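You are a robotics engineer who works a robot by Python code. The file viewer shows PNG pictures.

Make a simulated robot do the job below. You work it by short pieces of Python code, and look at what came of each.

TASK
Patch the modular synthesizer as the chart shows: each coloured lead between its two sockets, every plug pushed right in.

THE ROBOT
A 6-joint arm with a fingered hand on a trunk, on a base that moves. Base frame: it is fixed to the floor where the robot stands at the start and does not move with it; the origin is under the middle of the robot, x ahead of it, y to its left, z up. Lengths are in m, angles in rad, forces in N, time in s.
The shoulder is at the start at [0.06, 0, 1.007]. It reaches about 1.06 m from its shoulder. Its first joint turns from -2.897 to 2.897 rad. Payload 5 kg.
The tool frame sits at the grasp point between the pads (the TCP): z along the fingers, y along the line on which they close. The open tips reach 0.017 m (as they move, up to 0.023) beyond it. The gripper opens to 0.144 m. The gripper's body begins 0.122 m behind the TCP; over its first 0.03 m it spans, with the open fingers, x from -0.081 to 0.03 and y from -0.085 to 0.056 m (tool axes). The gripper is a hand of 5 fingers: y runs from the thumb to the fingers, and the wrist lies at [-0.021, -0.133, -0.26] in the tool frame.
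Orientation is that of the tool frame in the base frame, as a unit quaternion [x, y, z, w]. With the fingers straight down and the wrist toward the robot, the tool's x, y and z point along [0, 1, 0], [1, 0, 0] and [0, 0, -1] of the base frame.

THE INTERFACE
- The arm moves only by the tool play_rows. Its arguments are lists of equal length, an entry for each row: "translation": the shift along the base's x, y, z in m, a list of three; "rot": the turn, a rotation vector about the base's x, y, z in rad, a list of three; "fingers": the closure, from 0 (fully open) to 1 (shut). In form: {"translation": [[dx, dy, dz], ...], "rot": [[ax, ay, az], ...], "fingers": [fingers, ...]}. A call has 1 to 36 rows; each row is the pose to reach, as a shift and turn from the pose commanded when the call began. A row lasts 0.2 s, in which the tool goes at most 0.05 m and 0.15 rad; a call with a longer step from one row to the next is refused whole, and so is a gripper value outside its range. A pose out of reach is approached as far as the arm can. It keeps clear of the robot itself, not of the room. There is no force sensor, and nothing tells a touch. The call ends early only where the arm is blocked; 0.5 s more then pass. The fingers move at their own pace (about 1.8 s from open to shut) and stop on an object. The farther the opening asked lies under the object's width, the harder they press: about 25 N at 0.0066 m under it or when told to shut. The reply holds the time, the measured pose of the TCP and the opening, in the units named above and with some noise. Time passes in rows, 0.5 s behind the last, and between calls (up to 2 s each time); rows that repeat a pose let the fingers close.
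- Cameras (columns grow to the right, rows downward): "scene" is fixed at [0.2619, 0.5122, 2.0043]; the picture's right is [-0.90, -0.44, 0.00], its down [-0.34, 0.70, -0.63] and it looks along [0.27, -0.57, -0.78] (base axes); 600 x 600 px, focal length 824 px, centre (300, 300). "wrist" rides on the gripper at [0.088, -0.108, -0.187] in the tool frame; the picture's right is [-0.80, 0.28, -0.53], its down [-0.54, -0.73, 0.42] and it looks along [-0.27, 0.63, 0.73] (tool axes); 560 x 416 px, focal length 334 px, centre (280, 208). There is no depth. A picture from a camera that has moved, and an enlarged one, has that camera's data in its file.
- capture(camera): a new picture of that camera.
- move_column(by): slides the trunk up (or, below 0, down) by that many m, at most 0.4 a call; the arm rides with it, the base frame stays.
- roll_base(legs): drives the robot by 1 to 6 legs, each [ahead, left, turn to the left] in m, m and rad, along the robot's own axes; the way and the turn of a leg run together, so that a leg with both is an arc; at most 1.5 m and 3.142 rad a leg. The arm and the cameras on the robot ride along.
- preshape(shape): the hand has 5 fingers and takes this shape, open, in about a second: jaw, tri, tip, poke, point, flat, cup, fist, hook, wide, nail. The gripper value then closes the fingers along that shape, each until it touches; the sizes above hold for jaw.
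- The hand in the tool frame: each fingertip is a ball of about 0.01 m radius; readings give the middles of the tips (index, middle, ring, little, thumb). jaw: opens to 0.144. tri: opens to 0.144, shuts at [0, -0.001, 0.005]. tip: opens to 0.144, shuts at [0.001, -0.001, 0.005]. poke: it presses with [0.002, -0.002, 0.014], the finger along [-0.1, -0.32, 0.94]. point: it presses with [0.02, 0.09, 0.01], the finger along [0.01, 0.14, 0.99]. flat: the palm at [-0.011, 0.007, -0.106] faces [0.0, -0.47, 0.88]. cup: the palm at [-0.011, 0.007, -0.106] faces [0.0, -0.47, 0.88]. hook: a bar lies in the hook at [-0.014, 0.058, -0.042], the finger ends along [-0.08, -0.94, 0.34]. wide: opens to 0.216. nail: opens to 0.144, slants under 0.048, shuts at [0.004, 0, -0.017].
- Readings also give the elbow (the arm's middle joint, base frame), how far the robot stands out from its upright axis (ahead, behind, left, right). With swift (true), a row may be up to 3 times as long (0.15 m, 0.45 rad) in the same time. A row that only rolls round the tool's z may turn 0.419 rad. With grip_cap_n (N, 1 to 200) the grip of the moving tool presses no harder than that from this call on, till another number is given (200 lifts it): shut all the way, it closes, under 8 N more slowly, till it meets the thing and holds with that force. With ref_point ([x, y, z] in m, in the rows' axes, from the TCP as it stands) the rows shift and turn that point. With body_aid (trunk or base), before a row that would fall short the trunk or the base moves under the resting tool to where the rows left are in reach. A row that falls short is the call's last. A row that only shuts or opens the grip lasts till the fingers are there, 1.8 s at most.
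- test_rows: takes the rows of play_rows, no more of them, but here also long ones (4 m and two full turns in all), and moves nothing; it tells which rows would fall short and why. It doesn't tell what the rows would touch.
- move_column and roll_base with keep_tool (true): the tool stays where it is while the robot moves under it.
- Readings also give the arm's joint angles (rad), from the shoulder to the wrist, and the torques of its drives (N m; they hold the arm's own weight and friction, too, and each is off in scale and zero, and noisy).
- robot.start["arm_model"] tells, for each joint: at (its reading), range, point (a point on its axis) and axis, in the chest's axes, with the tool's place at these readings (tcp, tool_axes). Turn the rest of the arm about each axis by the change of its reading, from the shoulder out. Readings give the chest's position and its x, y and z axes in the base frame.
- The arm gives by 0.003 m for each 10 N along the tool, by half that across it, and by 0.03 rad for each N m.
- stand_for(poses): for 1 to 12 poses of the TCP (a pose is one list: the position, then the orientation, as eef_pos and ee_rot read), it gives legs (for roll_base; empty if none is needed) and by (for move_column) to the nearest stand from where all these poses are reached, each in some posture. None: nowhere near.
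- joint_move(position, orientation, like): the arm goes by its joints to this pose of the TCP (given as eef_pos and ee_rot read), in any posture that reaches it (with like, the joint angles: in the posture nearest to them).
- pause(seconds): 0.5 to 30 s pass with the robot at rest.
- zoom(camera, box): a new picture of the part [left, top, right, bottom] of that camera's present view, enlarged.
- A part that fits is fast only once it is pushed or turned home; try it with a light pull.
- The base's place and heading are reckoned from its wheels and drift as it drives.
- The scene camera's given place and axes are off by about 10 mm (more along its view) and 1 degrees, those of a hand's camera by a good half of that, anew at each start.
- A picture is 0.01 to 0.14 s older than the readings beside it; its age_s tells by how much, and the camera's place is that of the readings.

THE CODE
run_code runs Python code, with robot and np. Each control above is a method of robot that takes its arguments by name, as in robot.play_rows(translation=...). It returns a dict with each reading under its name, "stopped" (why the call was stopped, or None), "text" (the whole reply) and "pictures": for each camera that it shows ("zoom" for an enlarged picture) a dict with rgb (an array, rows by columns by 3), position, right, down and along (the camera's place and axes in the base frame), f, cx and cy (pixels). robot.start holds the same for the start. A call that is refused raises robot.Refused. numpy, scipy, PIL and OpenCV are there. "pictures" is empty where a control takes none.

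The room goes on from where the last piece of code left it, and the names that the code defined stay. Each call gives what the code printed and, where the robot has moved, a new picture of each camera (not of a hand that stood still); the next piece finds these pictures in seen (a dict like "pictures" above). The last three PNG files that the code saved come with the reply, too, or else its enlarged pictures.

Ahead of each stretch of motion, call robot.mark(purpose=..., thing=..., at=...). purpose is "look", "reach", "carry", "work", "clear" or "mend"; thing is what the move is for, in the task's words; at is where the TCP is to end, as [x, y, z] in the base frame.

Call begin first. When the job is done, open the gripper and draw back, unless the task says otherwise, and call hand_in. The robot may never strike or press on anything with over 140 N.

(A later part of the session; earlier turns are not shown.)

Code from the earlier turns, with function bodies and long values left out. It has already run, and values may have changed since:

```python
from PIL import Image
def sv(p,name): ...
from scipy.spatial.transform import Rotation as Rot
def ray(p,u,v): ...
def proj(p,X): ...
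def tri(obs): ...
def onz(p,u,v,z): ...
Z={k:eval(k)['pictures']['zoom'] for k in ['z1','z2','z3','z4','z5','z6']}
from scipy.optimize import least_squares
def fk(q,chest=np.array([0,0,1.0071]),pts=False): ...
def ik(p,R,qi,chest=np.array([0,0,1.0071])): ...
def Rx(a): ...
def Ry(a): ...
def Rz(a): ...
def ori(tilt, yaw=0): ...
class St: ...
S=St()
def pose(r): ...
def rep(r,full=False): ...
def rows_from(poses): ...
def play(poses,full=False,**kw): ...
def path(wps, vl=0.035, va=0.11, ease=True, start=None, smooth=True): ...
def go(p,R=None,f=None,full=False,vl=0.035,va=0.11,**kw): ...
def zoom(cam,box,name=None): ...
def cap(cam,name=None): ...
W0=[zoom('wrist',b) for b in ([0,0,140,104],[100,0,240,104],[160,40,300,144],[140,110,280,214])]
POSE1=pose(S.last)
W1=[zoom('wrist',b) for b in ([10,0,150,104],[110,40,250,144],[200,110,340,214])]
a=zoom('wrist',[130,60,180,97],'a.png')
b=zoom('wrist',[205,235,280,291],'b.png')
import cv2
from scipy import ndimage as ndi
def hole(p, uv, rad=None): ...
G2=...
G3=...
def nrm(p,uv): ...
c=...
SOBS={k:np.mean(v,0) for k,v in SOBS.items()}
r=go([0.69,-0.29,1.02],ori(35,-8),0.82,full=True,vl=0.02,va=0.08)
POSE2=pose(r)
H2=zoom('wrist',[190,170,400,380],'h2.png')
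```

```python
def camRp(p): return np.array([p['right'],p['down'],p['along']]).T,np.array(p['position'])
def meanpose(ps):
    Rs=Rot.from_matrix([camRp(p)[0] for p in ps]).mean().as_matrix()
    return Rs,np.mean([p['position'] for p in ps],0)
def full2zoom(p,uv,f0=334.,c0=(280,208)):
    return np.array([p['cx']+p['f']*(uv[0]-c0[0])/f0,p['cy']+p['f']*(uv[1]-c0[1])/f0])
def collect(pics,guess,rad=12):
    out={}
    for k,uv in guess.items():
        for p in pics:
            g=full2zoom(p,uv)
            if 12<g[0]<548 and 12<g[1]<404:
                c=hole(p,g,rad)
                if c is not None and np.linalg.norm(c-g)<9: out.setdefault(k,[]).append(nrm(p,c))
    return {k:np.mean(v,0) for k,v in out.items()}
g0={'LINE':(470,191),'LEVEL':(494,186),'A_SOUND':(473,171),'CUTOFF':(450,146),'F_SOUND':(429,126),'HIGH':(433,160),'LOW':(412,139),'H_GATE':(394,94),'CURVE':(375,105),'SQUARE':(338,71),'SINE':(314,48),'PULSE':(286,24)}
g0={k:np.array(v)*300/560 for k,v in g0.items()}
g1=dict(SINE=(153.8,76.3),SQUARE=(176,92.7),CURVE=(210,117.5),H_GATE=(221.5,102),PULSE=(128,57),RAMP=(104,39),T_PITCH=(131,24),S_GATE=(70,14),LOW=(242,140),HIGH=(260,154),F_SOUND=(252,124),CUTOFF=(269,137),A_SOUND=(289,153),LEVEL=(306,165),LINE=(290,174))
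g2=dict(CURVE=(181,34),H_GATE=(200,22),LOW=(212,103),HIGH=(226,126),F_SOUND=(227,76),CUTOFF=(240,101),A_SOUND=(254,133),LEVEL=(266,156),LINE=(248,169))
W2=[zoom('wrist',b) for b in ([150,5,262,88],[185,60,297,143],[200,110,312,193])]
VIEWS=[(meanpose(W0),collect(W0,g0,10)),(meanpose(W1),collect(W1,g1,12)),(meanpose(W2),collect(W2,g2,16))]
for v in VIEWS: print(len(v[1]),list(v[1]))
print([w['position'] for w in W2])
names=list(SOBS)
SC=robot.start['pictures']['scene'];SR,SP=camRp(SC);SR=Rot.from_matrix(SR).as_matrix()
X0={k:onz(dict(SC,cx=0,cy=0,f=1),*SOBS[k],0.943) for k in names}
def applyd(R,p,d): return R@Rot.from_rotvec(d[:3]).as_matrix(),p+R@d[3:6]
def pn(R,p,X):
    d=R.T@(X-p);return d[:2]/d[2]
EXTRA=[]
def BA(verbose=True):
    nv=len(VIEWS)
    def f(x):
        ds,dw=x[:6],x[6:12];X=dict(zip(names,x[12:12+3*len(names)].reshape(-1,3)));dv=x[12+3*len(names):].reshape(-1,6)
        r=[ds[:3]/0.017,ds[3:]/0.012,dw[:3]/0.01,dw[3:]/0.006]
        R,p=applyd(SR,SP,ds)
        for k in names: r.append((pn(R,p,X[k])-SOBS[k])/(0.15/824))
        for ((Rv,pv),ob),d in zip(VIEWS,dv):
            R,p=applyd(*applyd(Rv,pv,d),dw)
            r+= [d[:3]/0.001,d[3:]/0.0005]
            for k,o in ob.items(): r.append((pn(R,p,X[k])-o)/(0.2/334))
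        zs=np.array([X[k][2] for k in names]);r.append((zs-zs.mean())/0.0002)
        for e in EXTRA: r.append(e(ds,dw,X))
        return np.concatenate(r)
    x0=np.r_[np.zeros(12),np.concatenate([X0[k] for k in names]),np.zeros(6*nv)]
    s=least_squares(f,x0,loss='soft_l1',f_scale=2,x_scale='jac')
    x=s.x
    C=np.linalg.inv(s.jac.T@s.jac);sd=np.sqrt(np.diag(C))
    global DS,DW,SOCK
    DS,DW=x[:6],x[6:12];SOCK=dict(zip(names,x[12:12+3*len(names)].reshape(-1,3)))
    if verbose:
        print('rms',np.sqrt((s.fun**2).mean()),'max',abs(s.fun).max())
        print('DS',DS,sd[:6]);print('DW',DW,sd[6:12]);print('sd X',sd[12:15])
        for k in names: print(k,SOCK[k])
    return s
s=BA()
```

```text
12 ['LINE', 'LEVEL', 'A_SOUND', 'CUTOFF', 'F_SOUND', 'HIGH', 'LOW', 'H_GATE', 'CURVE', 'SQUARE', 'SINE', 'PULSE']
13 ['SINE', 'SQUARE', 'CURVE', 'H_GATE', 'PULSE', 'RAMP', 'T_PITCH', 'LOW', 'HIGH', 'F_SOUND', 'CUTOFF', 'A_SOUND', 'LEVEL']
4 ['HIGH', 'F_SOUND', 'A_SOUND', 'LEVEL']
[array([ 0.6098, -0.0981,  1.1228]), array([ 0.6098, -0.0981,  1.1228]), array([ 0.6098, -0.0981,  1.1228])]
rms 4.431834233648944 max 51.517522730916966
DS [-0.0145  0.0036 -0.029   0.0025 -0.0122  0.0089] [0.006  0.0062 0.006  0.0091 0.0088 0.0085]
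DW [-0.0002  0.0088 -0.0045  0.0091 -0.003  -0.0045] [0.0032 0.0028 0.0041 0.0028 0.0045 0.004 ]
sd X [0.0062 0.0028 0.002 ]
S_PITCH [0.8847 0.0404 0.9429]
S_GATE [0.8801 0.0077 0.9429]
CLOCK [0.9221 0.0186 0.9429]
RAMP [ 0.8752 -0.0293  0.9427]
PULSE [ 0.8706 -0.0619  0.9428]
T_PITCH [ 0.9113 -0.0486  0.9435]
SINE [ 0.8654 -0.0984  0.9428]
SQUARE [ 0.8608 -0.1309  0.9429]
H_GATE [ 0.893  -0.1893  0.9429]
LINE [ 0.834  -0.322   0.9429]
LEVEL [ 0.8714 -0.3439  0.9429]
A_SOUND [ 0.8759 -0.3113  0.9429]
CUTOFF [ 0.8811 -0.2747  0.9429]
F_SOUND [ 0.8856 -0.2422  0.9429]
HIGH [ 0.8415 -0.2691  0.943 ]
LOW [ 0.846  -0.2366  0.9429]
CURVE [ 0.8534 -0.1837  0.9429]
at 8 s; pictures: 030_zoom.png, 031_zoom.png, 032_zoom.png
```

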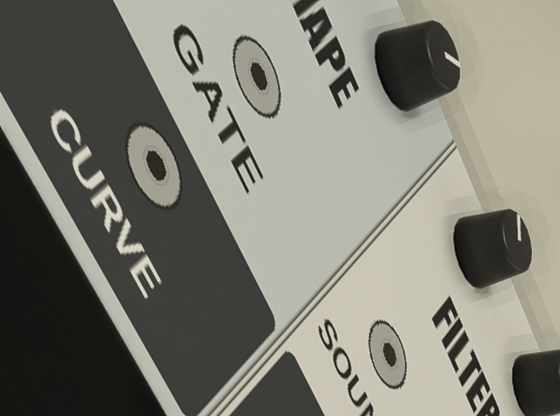

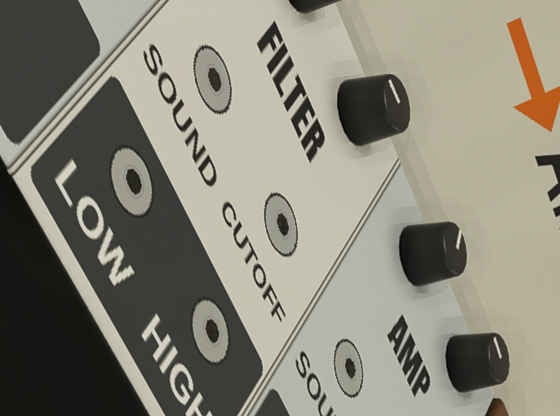

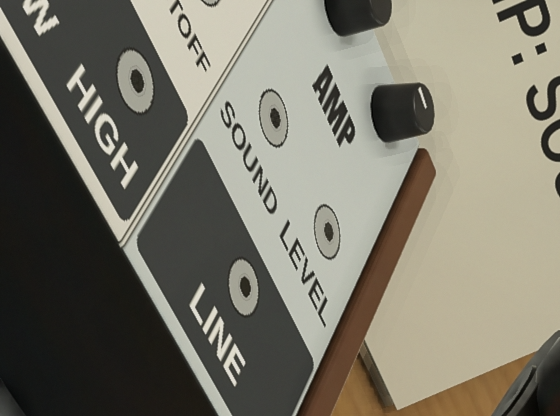

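```python
def truecam(p):
    R,t=camRp(p);R=Rot.from_matrix(R).as_matrix()
    isscene=np.linalg.norm(t-SP)<1e-3
    R,t=applyd(R,t,DS if isscene else DW)
    q=dict(p);q['right'],q['down'],q['along'],q['position']=R[:,0],R[:,1],R[:,2],t
    return q
def projN(q,X):
    d=np.asarray(X)-q['position'];z=d@q['along']
    return np.stack([q['cx']+q['f']*(d@q['right'])/z,q['cy']+q['f']*(d@q['down'])/z],-1)
def planewarp(q,c,half,res,ex=np.array([1,0,0.]),ey=np.array([0,1,0.])):
    n=int(round(half/res));a=np.arange(-n,n+1)*res
    X=c+a[:,None,None]*ex+a[None,:,None]*ey
    uv=(projN(q,X)-0.5).astype(np.float32)
    im=cv2.remap(q['rgb'],uv[...,0],uv[...,1],cv2.INTER_LINEAR)
    ok=(uv[...,0]>0)&(uv[...,1]>0)&(uv[...,0]<q['rgb'].shape[1]-1)&(uv[...,1]<q['rgb'].shape[0]-1)
    return im,ok
res=0.0001
aa=np.arange(-72,73)*res;rr=np.hypot(aa[:,None],aa[None,:])
TPL=cv2.GaussianBlur(((rr>0.0024)&(rr<0.0063)).astype(np.float32),(0,0),2);TM=(rr<0.0068).astype(np.float32)
def findsock(p,X,half=0.013):
    q=truecam(p)
    if (X-q['position'])@q['along']<0.03: return None
    im,ok=planewarp(q,X,half,res)
    n=im.shape[0]//2
    if not ok[n-70:n+71,n-70:n+71][rr[2:-2,2:-2]<0.0068].all(): return None
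    m=cv2.matchTemplate(im.astype(np.float32).mean(2),TPL,cv2.TM_CCOEFF_NORMED,mask=TM)
    m=np.nan_to_num(m,nan=0,posinf=0,neginf=0)
    i,j=np.unravel_index(m.argmax(),m.shape)
    if m[i,j]<0.75 or i in(0,m.shape[0]-1) or j in (0,m.shape[1]-1): return None
    sub=lambda a,b,c:0.5*(a-c)/(a-2*b+c)
    di=i+sub(*m[i-1:i+2,j])-m.shape[0]//2;dj=j+sub(*m[i,j-1:j+2])-m.shape[1]//2
    Y=X+np.array([di*res,dj*res,0])
    return nrm(q,projN(q,Y)),m[i,j],Y
def collect2(pics):
    out={}
    for k in names:
        for p in pics:
            o=findsock(p,SOCK[k])
            if o is not None: out.setdefault(k,[]).append(o[0])
    return {k:np.mean(v,0) for k,v in out.items()}
so=collect2([Z['z2'],Z['z3']]);print(len(so),max(np.abs(so[k]-SOBS[k]).max() for k in so)*824)
SOBS.update(so)
VIEWS=[(meanpose(W),collect2(W)) for W in (W0,W1,W2)]
for v in VIEWS: print(len(v[1]))
X0=dict(SOCK)
s=BA()
```

```text
13 0.12517741616880795
7
9
4
rms 0.25822516535893614 max 1.7861070297430368
DS [-0.0059  0.001  -0.0179  0.0043  0.0013  0.0074] [0.0069 0.0077 0.0079 0.0105 0.0101 0.0089]
DW [ 0.0003  0.0065 -0.0009  0.0107 -0.0035 -0.0057] [0.0035 0.0028 0.0044 0.0027 0.0049 0.0041]
sd X [0.0068 0.0029 0.002 ]
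S_PITCH [0.8881 0.041  0.9434]
S_GATE [0.8833 0.0083 0.9434]
CLOCK [0.9256 0.0187 0.9434]
RAMP [ 0.878  -0.0283  0.9434]
PULSE [ 0.8732 -0.0611  0.9434]
T_PITCH [ 0.9155 -0.0507  0.9434]
SINE [ 0.8679 -0.0978  0.9434]
SQUARE [ 0.8631 -0.1305  0.9434]
H_GATE [ 0.8953 -0.1895  0.9434]
LINE [ 0.8352 -0.3221  0.9434]
LEVEL [ 0.873  -0.3447  0.9434]
A_SOUND [ 0.8777 -0.312   0.9434]
CUTOFF [ 0.8831 -0.2754  0.9434]
F_SOUND [ 0.8878 -0.2427  0.9434]
HIGH [ 0.8429 -0.2691  0.9434]
LOW [ 0.8477 -0.2364  0.9434]
CURVE [ 0.8554 -0.1835  0.9434]
at 8 s; pictures: none, as the robot has not moved
```

```python
tiles=[]
for p,ks in ((W2[0],['CURVE','H_GATE','F_SOUND']),(W2[1],['LOW','CUTOFF','HIGH']),(Z['z3'],['LOW','CUTOFF','HIGH']),(W1[1],['SINE','H_GATE','CURVE'])):
    row=[]
    for k in ks:
        im,ok=planewarp(truecam(p),SOCK[k],0.01,0.0001);row.append(im)
    tiles.append(np.vstack(row))
Image.fromarray(np.hstack(tiles)).save('t.png')
im,ok=planewarp(truecam(W2[1]),SOCK['LOW'],0.01,0.0001)
a2=np.arange(-100,101)*0.1;r2=np.hypot(a2[:,None],a2[None,:])
print([(round(x,1),int(im.mean(2)[(r2>x-.1)&(r2<=x+.1)].mean())) for x in np.arange(1.6,9,0.2)])
```

```text
[(np.float64(1.6), 41), (np.float64(1.8), 54), (np.float64(2.0), 73), (np.float64(2.2), 91), (np.float64(2.4), 110), (np.float64(2.6), 129), (np.float64(2.8), 142), (np.float64(3.0), 147), (np.float64(3.2), 148), (np.float64(3.4), 150), (np.float64(3.6), 151), (np.float64(3.8), 152), (np.float64(4.0), 152), (np.float64(4.2), 152), (np.float64(4.4), 152), (np.float64(4.6), 152), (np.float64(4.8), 152), (np.float64(5.0), 152), (np.float64(5.2), 153), (np.float64(5.4), 154), (np.float64(5.6), 150), (np.float64(5.8), 131), (np.float64(6.0), 96), (np.float64(6.2), 64), (np.float64(6.4), 49), (np.float64(6.6), 49), (np.float64(6.8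), 54), (np.float64(7.0), 58), (np.float64(7.2), 58), (np.float64(7.4), 58), (np.float64(7.6), 58), (np.float64(7.8), 58), (np.float64(8.0), 58), (np.float64(8.2), 58), (np.float64(8.4), 58), (np.float64(8.6), 58), (np.float64(8.8), 58)]
at 8 s; pictures: t.png
```

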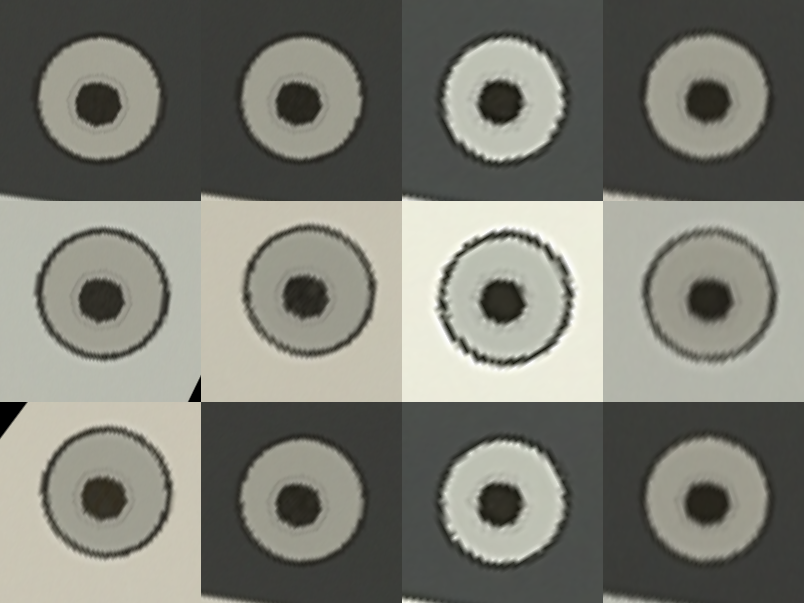

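```python
aa=np.arange(-48,49)*res;rr=np.hypot(aa[:,None],aa[None,:])
TPL=cv2.GaussianBlur((rr>0.0022).astype(np.float32),(0,0),2);TM=(rr<0.0047).astype(np.float32)
def findsock(p,X,half=0.010,thr=0.85):
    q=truecam(p)
    if (X-q['position'])@q['along']<0.03: return None
    im,ok=planewarp(q,X,half,res)
    n=im.shape[0]//2
    if not ok[n-48:n+49,n-48:n+49].all(): return None
    m=cv2.matchTemplate(im.astype(np.float32).mean(2),TPL,cv2.TM_CCOEFF_NORMED,mask=TM)
    m=np.nan_to_num(m,nan=0,posinf=0,neginf=0)
    i,j=np.unravel_index(m.argmax(),m.shape)
    if m[i,j]<thr or i in(0,m.shape[0]-1) or j in (0,m.shape[1]-1): return None
    sub=lambda a,b,c:0.5*(a-c)/(a-2*b+c)
    di=i+sub(*m[i-1:i+2,j])-m.shape[0]//2;dj=j+sub(*m[i,j-1:j+2])-m.shape[1]//2
    Y=X+np.array([di*res,dj*res,0])
    return nrm(q,projN(q,Y)),m[i,j],Y
so=collect2([Z['z2'],Z['z3']]);print(len(so));SOBS.update(so)
VIEWS=[(meanpose(W),collect2(W)) for W in (W0,W1,W2)]
for v in VIEWS: print(len(v[1]))
X0=dict(SOCK)
s=BA()
P2=zoom('wrist',[130,190,250,310],'p2.png')
F2=zoom('wrist',[215,205,345,345],'f2.png')
print(P2['f'],P2['cx'],P2['cy'])
```

```text
17
12
15
9
rms 0.261907245217939 max 1.6878511717740767
DS [-0.0096  0.0066 -0.023  -0.0023 -0.0047  0.0087] [0.0051 0.0055 0.0051 0.0083 0.0076 0.008 ]
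DW [ 0.001   0.0077 -0.0012  0.0101 -0.002  -0.0059] [0.003  0.0024 0.0036 0.0025 0.0044 0.0039]
sd X [0.006  0.0027 0.0019]
S_PITCH [0.8865 0.0402 0.9436]
S_GATE [0.8817 0.0076 0.9436]
CLOCK [0.9238 0.0182 0.9436]
RAMP [ 0.8764 -0.0291  0.9436]
PULSE [ 0.8718 -0.0618  0.9436]
T_PITCH [ 0.9138 -0.0511  0.9436]
SINE [ 0.8665 -0.0984  0.9436]
SQUARE [ 0.8618 -0.131   0.9436]
H_GATE [ 0.8938 -0.1897  0.9436]
LINE [ 0.8341 -0.3225  0.9436]
LEVEL [ 0.8714 -0.3446  0.9435]
A_SOUND [ 0.8761 -0.3119  0.9435]
CUTOFF [ 0.8814 -0.2753  0.9435]
F_SOUND [ 0.8861 -0.2426  0.9435]
HIGH [ 0.8418 -0.2696  0.9436]
LOW [ 0.8465 -0.2369  0.9436]
CURVE [ 0.8542 -0.184   0.9436]
1157.7 592.0 62.4
at 8 s; pictures: p2.png, f2.png
```

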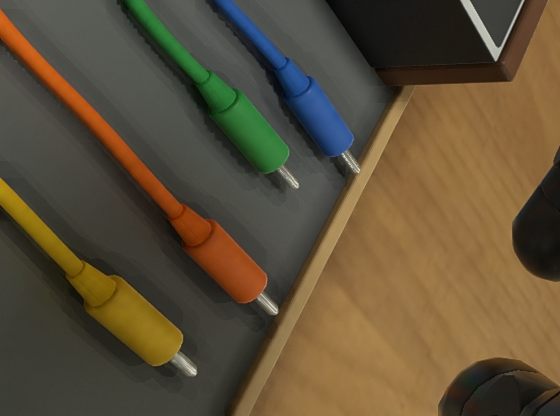

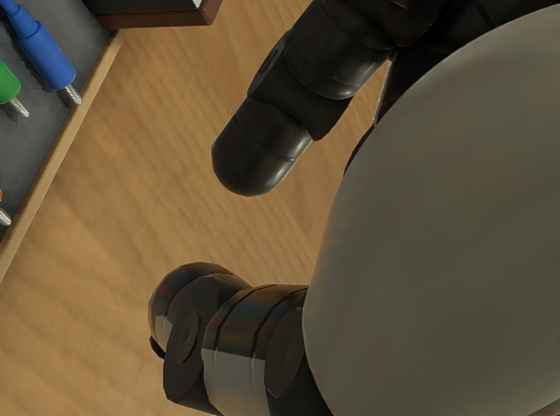

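```python
T=truecam
tipsZ5={'blue':(146,123),'green':(160,180),'orange':(255,192),'yellow':(293,253),'purple':(414,283),'red':(532,346)}
tipsW0={'blue':(420,136),'green':(371,131),'orange':(366,186),'yellow':(312,195),'purple':(288,267),'red':(227,334)}
tipsP2={'blue':(357,171),'green':(296,186),'orange':(275,313),'yellow':(194,373)}
for k in tipsZ5:
    ob=[(T(Z['z5']),tipsZ5[k]),(T(W0[3]),tipsW0[k])]
    if k in tipsP2: ob.append((T(P2),tipsP2[k]))
    X,e=tri(ob);print(k,X,np.round(e,4))
# top-down rectified views at plug axis height
def topdown(p,c,half,res,name=None):
    im,ok=planewarp(T(p),np.array(c),half,res,ex=np.array([-1,0,0.]),ey=np.array([0,-1,0.]))
    if name: Image.fromarray(im).save(name)
    return im
topdown(b,[0.69,-0.305,0.902],0.04,0.0001,'t1.png')
topdown(cap('scene'),[0.78,-0.14,0.902],0.30,0.0006,'t2.png')
Fi=zoom('wrist',[245,235,305,280],'f3.png');print(Fi['f'],Fi['cx'],Fi['cy'])
```

```text
blue [ 0.7641 -0.3596  0.8986] [0.0001 0.0001 0.0001]
green [ 0.745  -0.3359  0.899 ] [0.     0.0001 0.0001]
orange [ 0.7098 -0.348   0.8989] [0.0005 0.0002 0.0004]
yellow [ 0.683  -0.3273  0.8993] [0.0005 0.0003 0.0003]
purple [ 0.6364 -0.3355  0.8986] [0.0005 0.0005]
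red [ 0.5839 -0.3279  0.8993] [0.0004 0.0004]
3087.2 326.2 -249.6
at 8 s; pictures: t1.png, t2.png, f3.png
```

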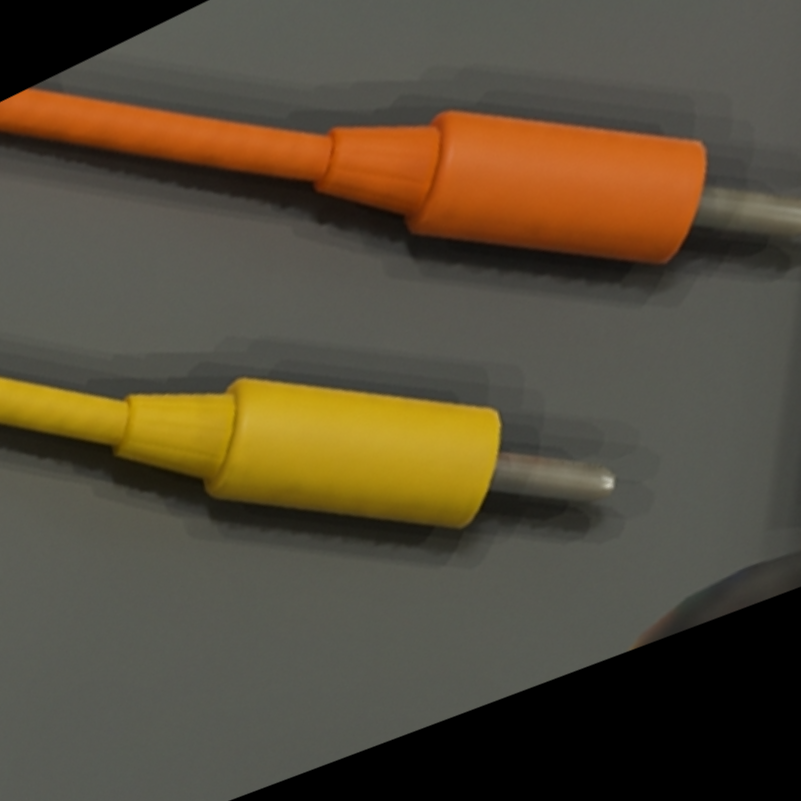

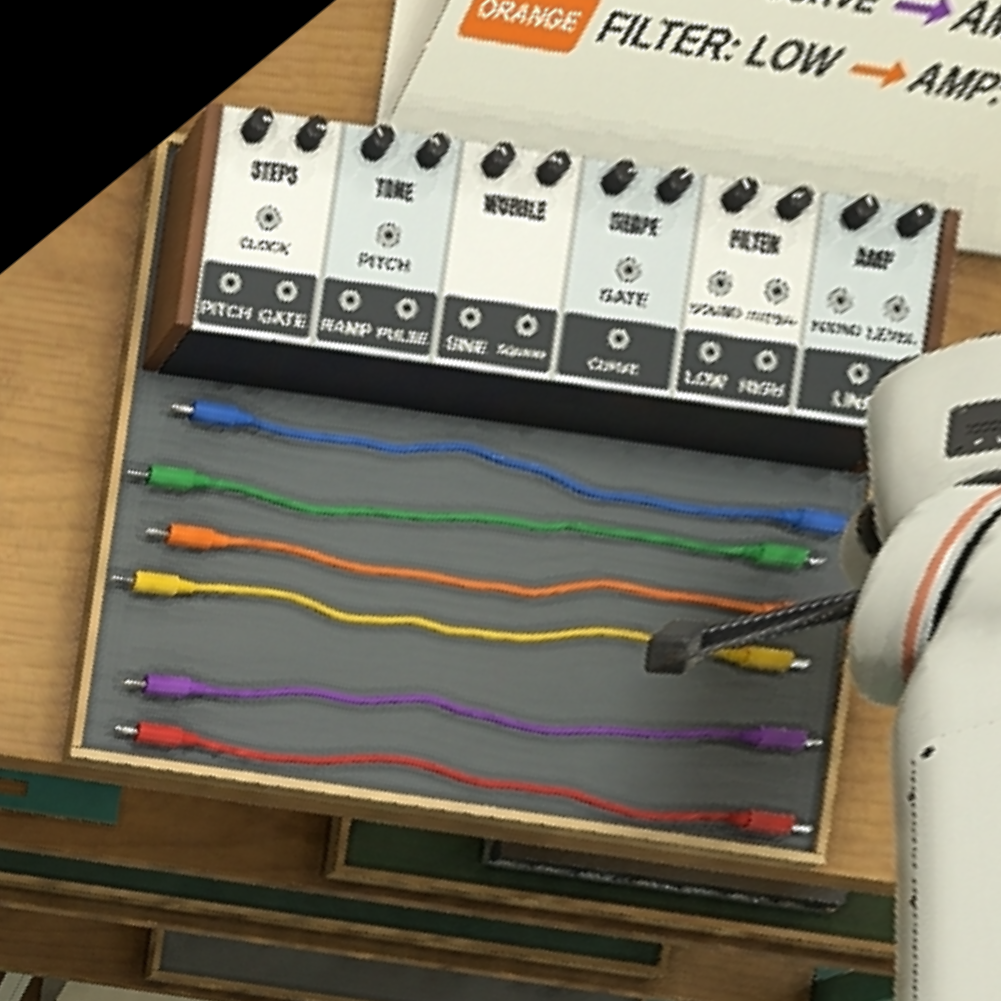

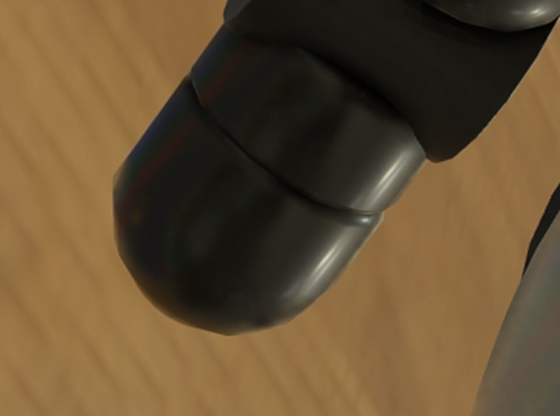

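```python
from PIL import ImageDraw
def profile(p,ps,name,xt=0.002,c=(0.0,-0.04),half=0.10,res=0.00025):
    P,R=ps
    im,ok=planewarp(T(p),P+R@np.array([xt,c[0],c[1]]),half,res,ex=R[:,2],ey=R[:,1])
    im=(255*(im/255.)**0.6).astype(np.uint8)
    I=Image.fromarray(im);d=ImageDraw.Draw(I);n=im.shape[0]//2
    for g in np.arange(-0.2,0.2,0.02):
        u=n+(g-c[0])/res;v=n+(g-c[1])/res
        d.line([u,0,u,2*n],fill=(0,255,255) if abs(g)<1e-6 else (90,140,160));d.line([0,v,2*n,v],fill=(0,255,255) if abs(g)<1e-6 else (90,140,160))
        d.text((u+2,2),f'{g*1000:.0f}',fill=(255,255,0));d.text((2,v+2),f'{g*1000:.0f}',fill=(255,255,0))
    return I,d,n
Fw=zoom('wrist',[200,100,480,400])
I,d,n=profile(Fw,POSE2,'x')
for t in (S.last['fingertips'][0],S.last['fingertips'][4]):
    u=n+t[1]/0.00025;v=n+(t[2]+0.04)/0.00025;d.ellipse([u-40,v-40,u+40,v+40],outline=(255,0,0))
I.save('prof.png')
# nail pose seen from the scene camera, for the curled fingers
import os
print(os.listdir('.'))
```

```text
['z6.png', 'now.json', '.link', 'f3.png', 't.png', 'w1_0.png', 'w1_2.png', '.new', 'a.png', 'p2.png', 'h1.png', '.mark', 'c.png', 'f2.png', '.shown', 'z3.png', 'z1.png', 'h2.png', 't2.png', 'z4.png', 'printed.txt', 'z5.png', 'pics', 'z2.png', 't1.png', 'prof.png', 'b.png', 'w1_1.png']
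at 8 s; pictures: prof.png
```

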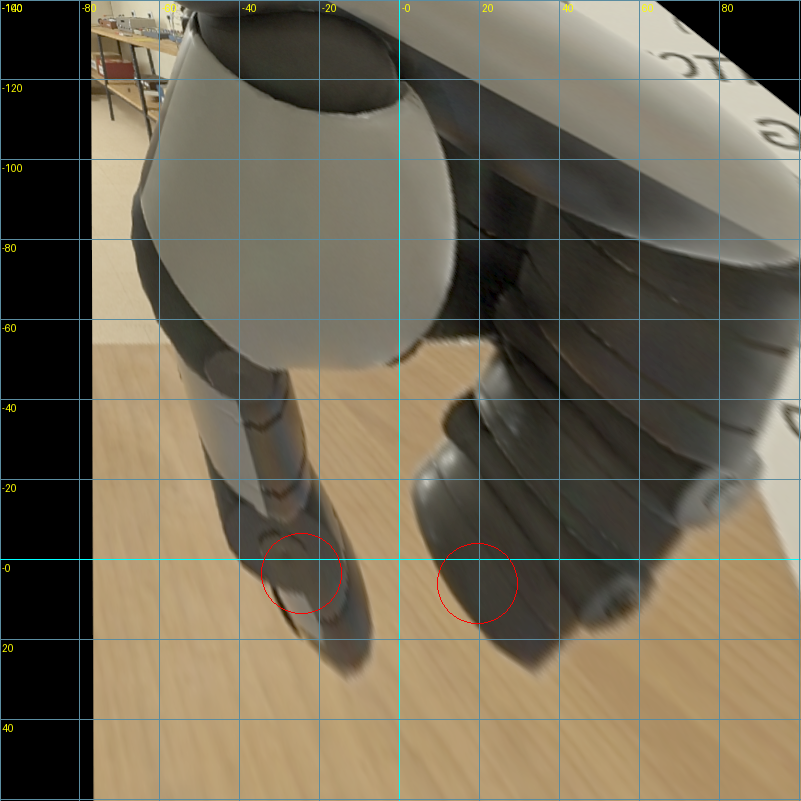

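```python
def mkzoom(base,box,W=600):
    k=W/(box[2]-box[0]);q=dict(base);q['f']=base['f']*k;q['cx']=(base['cx']-box[0])*k;q['cy']=(base['cy']-box[1])*k;return q
h1=T(mkzoom(SC,[260,140,400,280]))
h2=T(dict(W1[0],f=604.0,cx=243.8,cy=68.7))
def tool(X,ps): return ps[1].T@(X-ps[0])
def onxt(q,uv,ps,xt):
    o,d=ray(q,*uv);o=tool(o,ps);d=ps[1].T@d;return o+d*(xt-o[0])/d[0]
for nm,a_,b_ in (('itip',(175,413),(256,122)),('ttip',(302,473),(217,245)),('tIP',(370,508),(175,327)),('mDIP',(236,371),(298,163))):
    X,e=tri([(h1,a_),(h2,b_)]);print(nm,tool(X,POSE1),np.round(e,4))
for nm,uv,xt in (('iPIP',(50,302),.012),('iDIP',(103,385),.012),('iMCP',(108,210),.005),('tMCP',(415,415),.005),('mPIP',(143,322),-.008),('mDIP',(236,371),-.005),('cam',(440,355),.088)):
    print(nm,onxt(h1,uv,POSE1,xt))
for nm,t in (('i',[0.003, 0.0266, -0.0163]),('t',[0.0029, -0.0285, -0.0185]),('m',[-0.0122,-0.0049,-0.0668])):
    X=POSE1[0]+POSE1[1]@np.array(t);print(nm,projN(h1,X),projN(h2,X))
X=POSE2[0]+POSE2[1]@np.array([0.0002, 0.0194, 0.0059]);print('tip2',projN(T(Fi),X),projN(T(F2),X))
X=POSE2[0]+POSE2[1]@np.array([0.0003, -0.0246, 0.0033]);print('thumb2',projN(T(F2),X))
for nm,uv,xt in (('iDIP',(268,62),.010),('tIP',(186,338),.012),('tMCP',(285,343),.014)):
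    print(nm,onxt(T(F2),uv,POSE2,xt))
# synth frame
A=np.array([SOCK[k] for k in ('S_PITCH','S_GATE','RAMP','PULSE','SINE','SQUARE','CURVE','LOW','HIGH','LINE')])
EY=A[0]-A[-1];EY[2]=0;EY/=np.linalg.norm(EY);EX=np.cross(EY,[0,0,1.]);YAW0=np.degrees(np.arctan2(EX[1],EX[0]));print('yaw',YAW0)
ORG=SOCK['S_PITCH'].copy()
def syn(X): d=np.asarray(X)-ORG;return np.array([d@EX,d@EY,d[2]])
for k in names: print(k,(syn(SOCK[k])*1000).round(1))
for nm,a_,b_ in (('panel FR',(541,181),(393,318)),('cheek FR top',(556,170),(398,331)),('knob R',(311,75),(461,193)),('cheek BR',(329,46),(497,226))):
    X,e=tri([(T(Z['z3']),a_),(T(W0[2]),b_)]);print(nm,(syn(X)*1000).round(1),np.round(e,4))
for nm,a_,b_ in (('cheek FR bottom',(66,103),(447,105)),('rim corner',(585,347),(222,377))):
    X,e=tri([(T(Z['z5']),a_),(T(W0[3]),b_)]);print(nm,(syn(X)*1000).round(1),np.round(e,4))
print('blue tip',syn([0.7641,-0.3596,0.8986]),'green tip',syn([0.745,-0.3359,0.899]))
```

```text
itip [ 0.0031  0.0264 -0.0207] [0.0003 0.0003]
ttip [ 0.0022 -0.0256 -0.0218] [0. 0.]
tIP [ 0.0118 -0.0584 -0.0342] [0. 0.]
mDIP [-0.0121  0.0114 -0.0359] [0.001 0.001]
iPIP [ 0.012   0.0727 -0.0549]
iDIP [ 0.012   0.0505 -0.0273]
iMCP [ 0.005   0.0534 -0.1034]
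tMCP [ 0.005  -0.0682 -0.0798]
mPIP [-0.008   0.0477 -0.0433]
mDIP [-0.005   0.0072 -0.046 ]
cam [ 0.088  -0.1178 -0.2082]
i [174.2015 420.3575] [249.3603 126.1428]
t [307.4345 484.346 ] [207.5024 254.0756]
m [279.612  330.5622] [350.5405 174.2224]
tip2 [214.256 238.084] [244.0185 165.6533]
thumb2 [189.6283 325.7365]
iDIP [ 0.01    0.0391 -0.0094]
tIP [ 0.012  -0.0387 -0.0254]
tMCP [ 0.014  -0.0486 -0.0676]
yaw -8.20625287370411
S_PITCH [0. 0. 0.]
S_GATE [ -0. -33.  -0.]
CLOCK [ 40.1 -16.5   0. ]
RAMP [ -0. -70.  -0.]
PULSE [   0. -103.   -0.]
T_PITCH [ 40.1 -86.5   0. ]
SINE [   0. -140.    0.]
SQUARE [   0. -173.   -0.]
H_GATE [  40.1 -226.5   -0. ]
LINE [  -0.  -366.5    0. ]
LEVEL [  40.1 -383.    -0. ]
A_SOUND [  40. -350.   -0.]
CUTOFF [  40.1 -313.    -0. ]
F_SOUND [  40.1 -280.    -0. ]
HIGH [   0. -313.    0.]
LOW [   0. -280.    0.]
CURVE [   0.  -226.5    0. ]
panel FR [ -27.6 -400.7   -0.2] [0.0007 0.0007]
cheek FR top [ -30.8 -407.9    0.1] [0.0011 0.0011]
knob R [  86.3 -381.9   12. ] [0.0007 0.0007]
cheek BR [  99.8 -409.     2.5] [0.0004 0.0004]
cheek FR bottom [ -25.1 -411.5  -53. ] [0.0027 0.0027]
rim corner [-264.  -418.8  -45.9] [0.0009 0.0009]
blue tip [-0.064  -0.4132 -0.045 ] green tip [-0.0863 -0.3925 -0.0446]
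at 8 s; pictures: none, as the robot has not moved
```

```python
HUE={'red':(0,9),'orange':(22,11),'yellow':(49,12),'green':(130,30),'blue':(218,22),'purple':(282,25)}
def cmask(rgb,col,smin=0.38,vmin=0.10):
    h=cv2.cvtColor(rgb.astype(np.float32)/255,cv2.COLOR_RGB2HSV)
    c,w=HUE[col]
    if col in('yellow','orange'): smin=max(smin,0.66)
    return (np.abs((h[...,0]-c+180)%360-180)<w)&(h[...,1]>smin)&(h[...,2]>vmin)
DIM=dict(rb=0.0055,Lb=0.026,r1=0.0042,r2=0.0028,Lr=0.010,Lp=0.013,rp=0.002)
def basis(a):
    u=np.cross(a,[0.3,0.5,0.81]);u/=np.linalg.norm(u);return u,np.cross(a,u)
def silh(q,F,a,D=None,pin=False):
    # silhouette points: (s along axis, radius key, angle) -> 3D points and outward 3D normals
    D=D or DIM
    v=q['position']-(F-a*0.013);dist=np.linalg.norm(v);v/=dist
    e=v-(v@a)*a;sn=np.linalg.norm(e);e/=sn;n=np.cross(a,e)
    P=[];N=[]
    for sg in (1,-1):
        for s in np.linspace(0.0015,D['Lb']-0.0015,16): P.append(F-a*s+sg*n*D['rb']);N.append(sg*n)
        for t in np.linspace(0.3 if v@a>0 else 0.15,0.9,5): P.append(F-a*(D['Lb']+t*D['Lr'])+sg*n*(D['r1']+t*(D['r2']-D['r1'])));N.append(sg*n)
    sgn=np.sign(v@a)
    for th in np.radians([-70,-58,-46,-34,34,46,58,70]):
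        w=(np.cos(th)*e*(-sgn)+np.sin(th)*n);P.append(F+w*(D['rb']-0.0001));N.append(None if False else a*np.cos(th)+np.sin(th)*n*abs(v@a))
    for th in np.radians([-72,-62,62,72]):
        w=(np.cos(th)*e*(sgn)+np.sin(th)*n);P.append(F-a*D['Lb']+w*(D['rb']-0.0001));N.append(-a*np.cos(th)+np.sin(th)*n*abs(v@a))
    if pin:
        for sg in (1,-1):
            for s in np.linspace(0.005,0.010,5): P.append(F+a*s+sg*n*D['rp']);N.append(sg*n)
    return np.array(P),np.array(N)
def edges(q,F,a,col,rng,D=None,dark=0):
    P,N=silh(q,F,a,D)
    uv=projN(q,P);nn=projN(q,P+N*1e-4)-uv;nn/=np.linalg.norm(nn,axis=1)[:,None]
    sc=q['f']/((F-q['position'])@q['along'])
    R=max(3,rng*sc);pad=max(2.5,0.0005*sc)
    t=np.arange(-R-pad,R+pad+.01,0.5)
    XY=(uv[:,None]+t[None,:,None]*nn[:,None]-0.5).astype(np.float32)
    if '_f' not in q: q['_f']=cv2.GaussianBlur(q['rgb'].astype(np.float32),(0,0),0.8)
    pr=cv2.remap(q['_f'],XY[...,0],XY[...,1],cv2.INTER_LINEAR)
    m=cmask(pr,col);g=np.linalg.norm(np.gradient(pr,axis=1),axis=2)
    k=int(pad*2);out=[]
    H,W=q['rgb'].shape[:2]
    for i in range(len(P)):
        if XY[i].min()<1 or XY[i,:,0].max()>W-2 or XY[i,:,1].max()>H-2: continue
        js=[j for j in range(k,len(t)-k-1) if m[i,j] and not m[i,j+1] and m[i,j-k:j].mean()>0.7 and m[i,j+1:j+k+1].mean()<0.3]
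        if not js: continue
        j=min(js,key=lambda j:abs(t[j]))
        if dark and pr[i,min(j+k,len(t)-1)].max()<dark: continue
        lo,hi=max(j-k,0),min(j+k//2+2,len(t));w=g[i,lo:hi]**3
        out.append((i,uv[i]+nn[i]*(w@t[lo:hi])/w.sum(),nn[i],sc))
    return out
def fitplug(pics,F,a,col,prior=None,rngs=(0.003,0.002,0.001,0.0006),freedim=False,dark=0,verbose=True):
    qs=[T(p) for p in pics];F=np.array(F,float);a=np.array(a,float);a/=np.linalg.norm(a);D=dict(DIM)
    for rng in rngs:
        E=[edges(q,F,a,col,rng,D,dark) for q in qs];u,w=basis(a)
        def unpack(x):
            aa=a+x[3]*u+x[4]*w;DD=dict(D)
            if freedim:
                for kk,dx in zip(('rb','Lb','r1','r2'),x[5:]): DD[kk]+=dx
            return F+x[:3],aa/np.linalg.norm(aa),DD
        def f(x):
            FF,aa,DD=unpack(x);r=[]
            for q,e in zip(qs,E):
                if not e: continue
                uv=projN(q,silh(q,FF,aa,DD)[0])
                r.append(np.array([(uv[i]-c)@n/sc/0.00012 for i,c,n,sc in e]))
            r.append(x[:3]/0.01);r.append(x[3:5]/0.3)
            if prior: r.append(prior(FF,aa))
            return np.concatenate(r)
        s=least_squares(f,np.zeros(9 if freedim else 5),loss='cauchy',f_scale=max(1.0,rng/0.0006),x_scale=[.001]*3+[.03]*2+([.0005]*4 if freedim else []))
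        F,a,D=unpack(s.x)
    sd=np.sqrt(np.diag(np.linalg.pinv(s.jac.T@s.jac)))
    if verbose: print(col,'F',F,'a',a,'n',[len(e) for e in E],'mad',np.median(abs(s.fun)).round(2),'sd mm',(sd[:3]*1000).round(2),'deg',np.degrees(sd[3:5]).round(1),D if freedim else '')
    return F,a,E
def overlay(p,F,a,E=None,marks=(),gam=0.8):
    q=T(p);I=Image.fromarray((255*(p['rgb']/255.)**gam).astype(np.uint8));d=ImageDraw.Draw(I)
    if F is not None:
        u,w=basis(a);th=np.linspace(0,2*np.pi,40);C=np.cos(th)[:,None]*u+np.sin(th)[:,None]*w;D=DIM
        for (s0,r0),(s1,r1) in (((0,D['rb']),(-D['Lb'],D['rb'])),((-D['Lb'],D['r1']),(-D['Lb']-D['Lr'],D['r2'])),((0,D['rp']),(D['Lp']-0.002,D['rp']))):
            pts=np.vstack([projN(q,F+a*s0+C*r0),projN(q,F+a*s1+C*r1)]).astype(np.float32)
            h=cv2.convexHull(pts)[:,0]-0.5;d.line([tuple(x) for x in h]+[tuple(h[0])],fill=(0,255,255))
        t=projN(q,F+a*D['Lp'])-0.5;d.ellipse([t[0]-2,t[1]-2,t[0]+2,t[1]+2],outline=(255,0,255))
    for i,c,n,sc in (E or []): d.ellipse([c[0]-1.5,c[1]-1.5,c[0]+.5,c[1]+.5],fill=(255,255,255))
    for X in marks:
        t=projN(q,X)-0.5;d.line([t[0]-5,t[1],t[0]+5,t[1]],fill=(0,255,0));d.line([t[0],t[1]-5,t[0],t[1]+5],fill=(0,255,0))
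    return I
def side(ims,name):
    W=sum(i.width for i in ims);H=max(i.height for i in ims);O=Image.new('RGB',(W,H));x=0
    for i in ims: O.paste(i,(x,0));x+=i.width
    O.save(name)
def look(cam,X,size=0.08):
    base=T(cap(cam));uv=projN(base,np.array(X));h=0.5*size*base['f']/((X-base['position'])@base['along'])
    H,W=base['rgb'].shape[:2];hx=h*W/H;hy=h
    hx=min(hx,W/2);hy=min(hy,H/2)
    cx=np.clip(uv[0],hx,W-hx);cy=np.clip(uv[1],hy,H-hy)
    return zoom(cam,[cx-hx,cy-hy,cx+hx,cy+hy])
a0=-EY;F0=np.array([0.683,-0.3273,0.899])-a0*0.013
w=look('wrist',F0-a0*0.012,0.06)
pics=[w,b,Z['z5'],W0[3]]
F,a_,E=fitplug(pics,F0,a0,'yellow',freedim=True)
side([overlay(p,F,a_,e) for p,e in zip(pics[:2],E)],'o.png')
F1,a1,E=fitplug([P2,b,Z['z5'],W0[3]],np.array([0.7098,-0.348,0.899])-a0*0.013,a0,'orange',freedim=True)
```

```text
yellow F [ 0.6842 -0.3135  0.9003] a [-0.1237 -0.9923  0.0024] n [51, 50, 53, 54] mad 0.71 sd mm [0.07 0.09 0.13] deg [0.4 0.3] {'rb': np.float64(0.005351835787029353), 'Lb': np.float64(0.025454354619957213), 'r1': np.float64(0.0038991591714399305), 'r2': np.float64(0.0026974161216578164), 'Lr': 0.01, 'Lp': 0.013, 'rp': 0.002}
orange F [ 0.7112 -0.334   0.8997] a [-0.1133 -0.9934 -0.017 ] n [52, 53, 53, 54] mad 0.69 sd mm [0.12 0.1  0.2 ] deg [0.6 0.6] {'rb': np.float64(0.0053534985699329116), 'Lb': np.float64(0.025482547333280665), 'r1': np.float64(0.004002940963993864), 'r2': np.float64(0.002854370648307846), 'Lr': 0.01, 'Lp': 0.013, 'rp': 0.002}
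at 8 s; pictures: o.png
```

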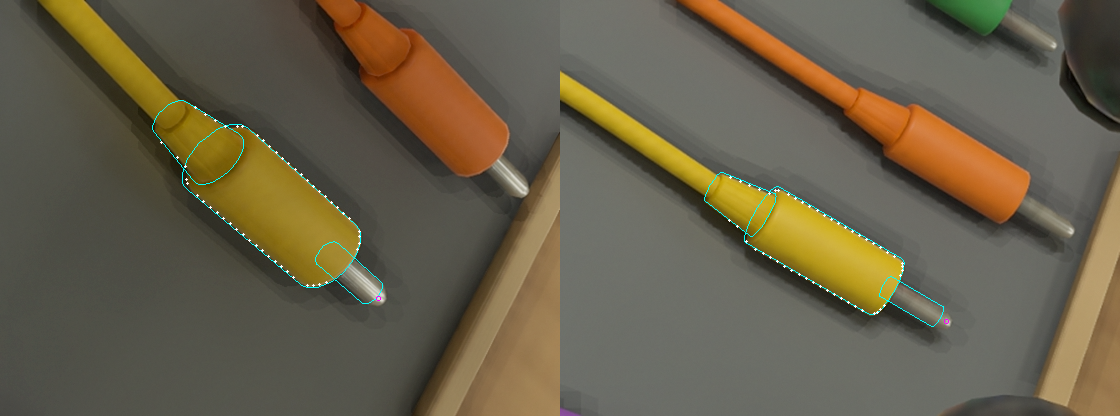

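```python
DIM.update(rb=0.00535,Lb=0.0255,r1=0.00395,r2=0.00275,Lp=0.014)
G=np.array([0.0003,-0.0015,0.005])
BETA,GAMMA=52,38
plan=[('H_GATE','A',-15),('S_GATE','B',20),('LOW','B',10),('A_SOUND','A',-25),('CUTOFF','B',25),('SINE','B',10),('F_SOUND','B',5),('RAMP','B',10),('CURVE','B',50),('LEVEL','A',-25),('S_PITCH','B',25),('T_PITCH','A',-15),('RAMP','A',-75),('SINE','A',-40)]
for ch in (np.array([0,0,1.0071]),np.array([0,0,1.10])):
  print(ch)
  for k,c,psi in plan:
    R=ori(BETA if c=='B' else -GAMMA,YAW0+psi)
    q,e=ik(SOCK[k]+[0,0,0.016]-R@G,R,[0.2,0.7,0,1.2,-1.2 if c=='B' else 0.7,0.8,0.2 if c=='B' else -0.7],ch)
    print(k,c,psi,q.round(2),round(e,4))
```

```text
[0.     0.     1.0071]
H_GATE A -15 [ 0.44  0.89  0.    0.88  0.55  0.93 -0.46] 0.0
S_GATE B 20 [-0.26  0.77  0.    1.13 -1.41  0.93  0.16] 0.0
LOW B 10 [ 0.07  0.69  0.    1.26 -1.41  0.75  0.2 ] 0.0
A_SOUND A -25 [ 0.57  0.95  0.    0.78  0.5   0.93 -0.37] 0.0
CUTOFF B 25 [ 0.2   0.69  0.    1.26 -1.16  0.37 -0.02] 0.0
SINE B 10 [-0.14  0.77  0.    1.13 -1.43  0.99  0.17] 0.0
F_SOUND B 5 [ 0.06  0.89  0.    0.93 -1.33  0.92  0.02] 0.0
RAMP B 10 [-0.23  0.85  0.    0.99 -1.43  1.12  0.11] 0.0
CURVE B 50 [ 0.22  0.49  0.    1.58 -1.7  -0.14  0.57] 0.0
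LEVEL A -25 [ 0.61  1.04  0.    0.63  0.45  1.02 -0.38] 0.0
S_PITCH B 25 [-0.29  0.75  0.    1.15 -1.4   0.87  0.16] 0.0
T_PITCH A -15 [ 0.24  0.78  0.    1.07  0.57  0.71 -0.27] 0.0
RAMP A -75 [-0.13  0.6   0.    1.36  2.4  -0.94 -0.5 ] 0.0
SINE A -40 [0.2  0.52 0.   1.5  0.09 0.28 0.66] 0.0
[0.  0.  1.1]
H_GATE A -15 [ 0.44  0.97  0.    0.98  0.73  0.8  -0.62] 0.0
S_GATE B 20 [-0.26  0.87  0.    1.2  -1.55  0.87  0.4 ] 0.0
LOW B 10 [ 0.07  0.79  0.    1.32 -1.62  0.7   0.5 ] 0.0
A_SOUND A -25 [ 0.57  1.02  0.    0.89  0.68  0.79 -0.52] 0.0
CUTOFF B 25 [ 0.2   0.8   0.    1.32 -1.69  0.32  0.56] 0.0
SINE B 10 [-0.14  0.87  0.    1.2  -1.56  0.93  0.4 ] 0.0
F_SOUND B 5 [ 0.06  0.97  0.    1.   -1.47  0.84  0.27] 0.0
RAMP B 10 [-0.23  0.94  0.    1.06 -1.52  1.04  0.33] 0.0
CURVE B 50 [ 0.22  0.61  0.    1.64 -0.6  -0.23 -0.49] 0.0
LEVEL A -25 [ 0.61  1.09  0.    0.76  0.63  0.87 -0.52] 0.0
S_PITCH B 25 [-0.29  0.85  0.    1.22 -1.56  0.81  0.42] 0.0
T_PITCH A -15 [ 0.24  0.87  0.    1.15  0.81  0.58 -0.48] 0.0
RAMP A -75 [-0.13  0.71  0.    1.43  2.21 -0.84 -0.31] 0.0
SINE A -40 [0.2  0.63 0.   1.56 0.54 0.08 0.3 ] 0.0
at 8 s; pictures: none, as the robot has not moved
```

```python
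def yawof(a,case):
    # hand yaw for a plug whose pin points along a
    d=-a if case=='A' else a
    return np.degrees(np.arctan2(d[1],d[0]))-90
Fy,ay=F.copy(),a_.copy()
gp=Fy-ay*0.0165;gp[2]=0.9045
Rg=ori(BETA,yawof(ay,'A'));print(yawof(ay,'A'),gp)
robot.mark(purpose='reach',thing='yellow lead, right plug',at=(gp-Rg@G).tolist())
r=go(gp+[0,0,0.022]-Rg@G,Rg,0.865,full=True,vl=0.025,va=0.08)
def addview(minn=3):
    base=T(cap('wrist'));pics=[];todo=[]
    for k in names:
        if (SOCK[k]-base['position'])@base['along']<0.03: continue
        uv=projN(base,SOCK[k])
        if 8<uv[0]<552 and 8<uv[1]<408: todo.append((k,uv))
    while todo:
        c=np.mean([uv for k,uv in todo if np.abs(uv-todo[0][1]).max()<55],0)
        cx,cy=np.clip(c[0],56,504),np.clip(c[1],42,374)
        pics.append(zoom('wrist',[cx-56,cy-41.6,cx+56,cy+41.6]))
        todo=[(k,uv) for k,uv in todo[1:] if abs(uv[0]-cx)>48 or abs(uv[1]-cy)>34]
    ob=collect2(pics) if pics else {}
    print('sockets seen',list(ob))
    if len(ob)>=minn: VIEWS.append((meanpose(pics),ob))
    return pics
def tipsW(r=None):
    r=r or S.last;P,R=pose(r);return [P+R@np.array(r['fingertips'][i]) for i in (0,4)]
w=look('wrist',gp+[0,0,0.01],0.09)
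F,a_,E=fitplug([w],Fy,ay,'yellow',prior=lambda F,a:np.array([(F[2]-0.9)/0.0003,a[2]/0.01]))
side([overlay(w,F,a_,E[0],tipsW())],'o.png')
```

```text
-7.108020099538024 [ 0.6862 -0.2971  0.9045]
t 9.9 p [ 0.6879 -0.2934  0.9276] err [-0.3  0.2 -2.2] rerr [ 0.17 -0.16 -0.03] open 0.0199 stopped None
 q [0.164, 0.393, 0.0, 1.813, -1.726, 0.754, 0.642] tq [0.9, -25.42, 1.46, -16.91, -1.22, 0.73, 0.35] chest [0.001, 0.0006, 1.0066] 
 tips [[0.0009, 0.0199, 0.0057], [-0.0119, -0.005, -0.0678], [-0.0345, -0.0101, -0.0785], [-0.0516, -0.0119, -0.0862], [-0.0001, -0.0213, 0.0043]]
yellow F [ 0.6836 -0.3113  0.8995] a [-0.1167 -0.9932 -0.0027] n [42] mad 0.41 sd mm [0.36 1.14 0.42] deg [0.8 0.4]
at 10 s; pictures: scene, wrist, o.png
```

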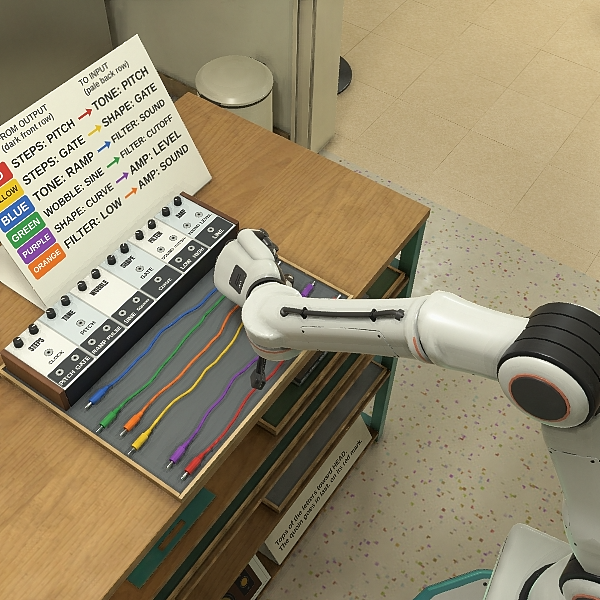

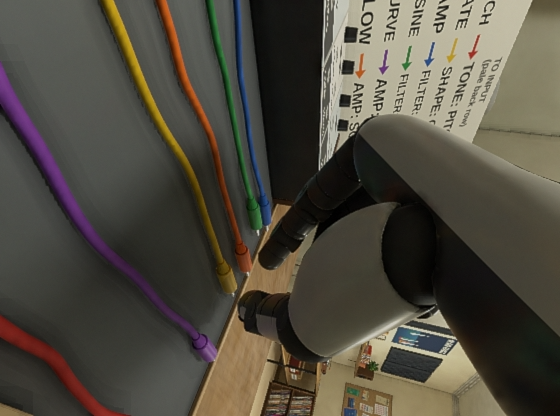

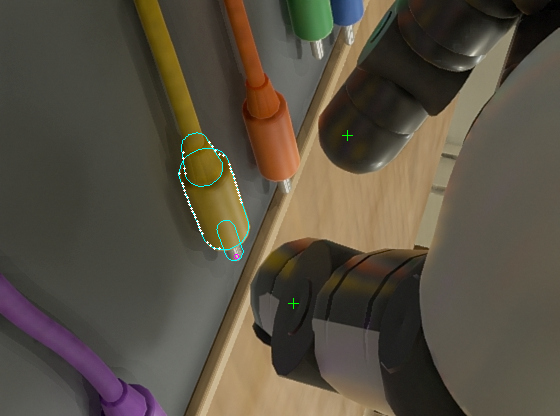

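```python
G=np.array([0.0004,-0.0007,0.005])
gp=Fy-ay*0.0165+np.array([-0.0012,0.001,0]);gp[2]=0.9047
ps=path([(gp+[0,0,0.010]-Rg@G,Rg,0.895),(gp-Rg@G,Rg,0.895)],vl=0.008)
r=play(ps,True)
w=look('wrist',gp,0.07)
F,a_,E=fitplug([w],Fy,ay,'yellow',prior=lambda F,a:np.array([(F[1]+0.3125)/0.001,a[2]/0.01]))
side([overlay(w,F,a_,E[0],tipsW())],'o.png')
print(tipsW())
```

```text
t 11.3 p [ 0.6873 -0.2925  0.9077] err [ 1.1  0.  -0.4] rerr [ 0.31 -0.24 -0.18] open 0.0152 stopped None
 q [0.166, 0.422, 0.0, 1.829, -1.784, 0.752, 0.716] tq [1.01, -24.86, 1.65, -16.51, -1.31, 0.79, 0.39] chest [0.0011, 0.0006, 1.0066] 
 tips [[0.0019, 0.018, 0.0057], [-0.0119, -0.005, -0.0678], [-0.0345, -0.0096, -0.0772], [-0.0513, -0.0109, -0.0883], [0.0001, -0.0187, 0.0038]]
yellow F [ 0.6814 -0.3112  0.8991] a [-0.1976 -0.9803 -0.0008] n [20] mad 0.26 sd mm [0.89 1.96 0.72] deg [1.3 0.4] 
[array([ 0.7048, -0.2981,  0.9027]), array([ 0.6684, -0.293 ,  0.9052])]
at 11 s; pictures: scene, wrist, o.png
```

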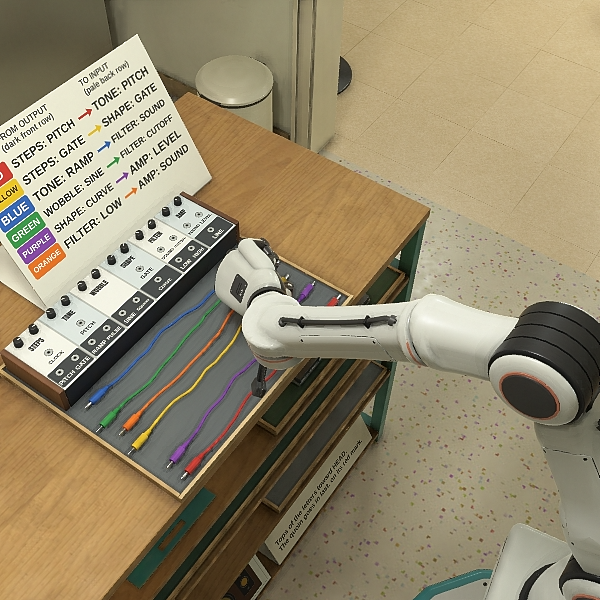

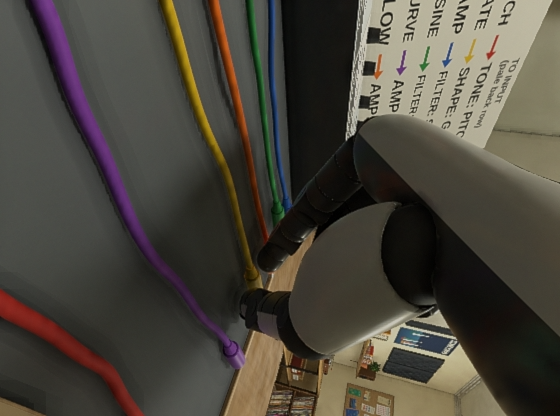

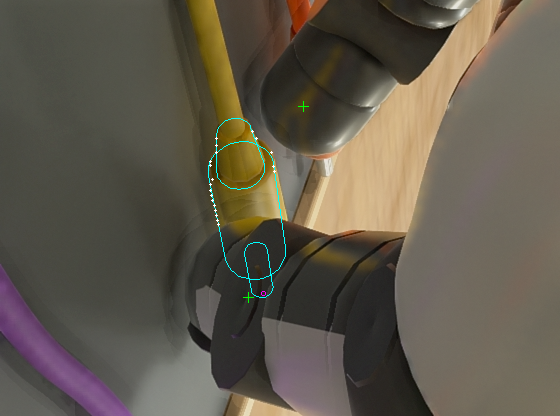

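```python
p1=S.p+[0,0,-0.001]
r=play([(p1,S.R,0.895),(p1,S.R,1.0),(p1,S.R,1.0)],True,grip_cap_n=18)
w=look('wrist',gp,0.07)
robot.mark(purpose='carry',thing='yellow lead, right plug',at=(p1+[0,0,0.03]).tolist())
r=play(path([(p1+[0,0.004,0.03],S.R,1.0)],vl=0.010),True)
w2=look('wrist',gp+[0,0.004,0.03],0.07)
side([overlay(w,None,None),overlay(w2,None,None,None,tipsW())],'o.png')
```

```text
t 13.1 p [ 0.6874 -0.2924  0.908 ] err [1.2 0.1 0.9] rerr [ 0.2  -0.27 -0.08] open 0.0032 stopped None
 q [0.164, 0.422, 0.0, 1.829, -1.787, 0.754, 0.719] tq [0.85, -22.6, 1.47, -14.36, -0.66, 0.73, 0.42] chest [0.0009, 0.0006, 1.0066] 
 tips [[0.0018, 0.0101, 0.0065], [-0.0119, -0.0054, -0.0779], [-0.0352, -0.0094, -0.0879], [-0.0519, -0.0086, -0.0964], [-0.0007, -0.0113, 0.0024]]
t 14.8 p [ 0.6869 -0.2874  0.936 ] err [ 0.7  1.1 -1.1] rerr [ 0.31 -0.17 -0.04] open 0.0 stopped None
 q [0.157, 0.379, 0.0, 1.812, -1.702, 0.763, 0.613] tq [1.53, -24.44, 1.45, -17.38, -1.29, 0.51, 0.38] chest [0.001, 0.0006, 1.0066] 
 tips [[0.0052, 0.0059, 0.0061], [-0.0123, -0.0056, -0.0747], [-0.0354, -0.0086, -0.0847], [-0.0503, -0.0099, -0.0938], [-0.0014, -0.0076, 0.0039]]
at 15 s; pictures: scene, wrist, o.png
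```

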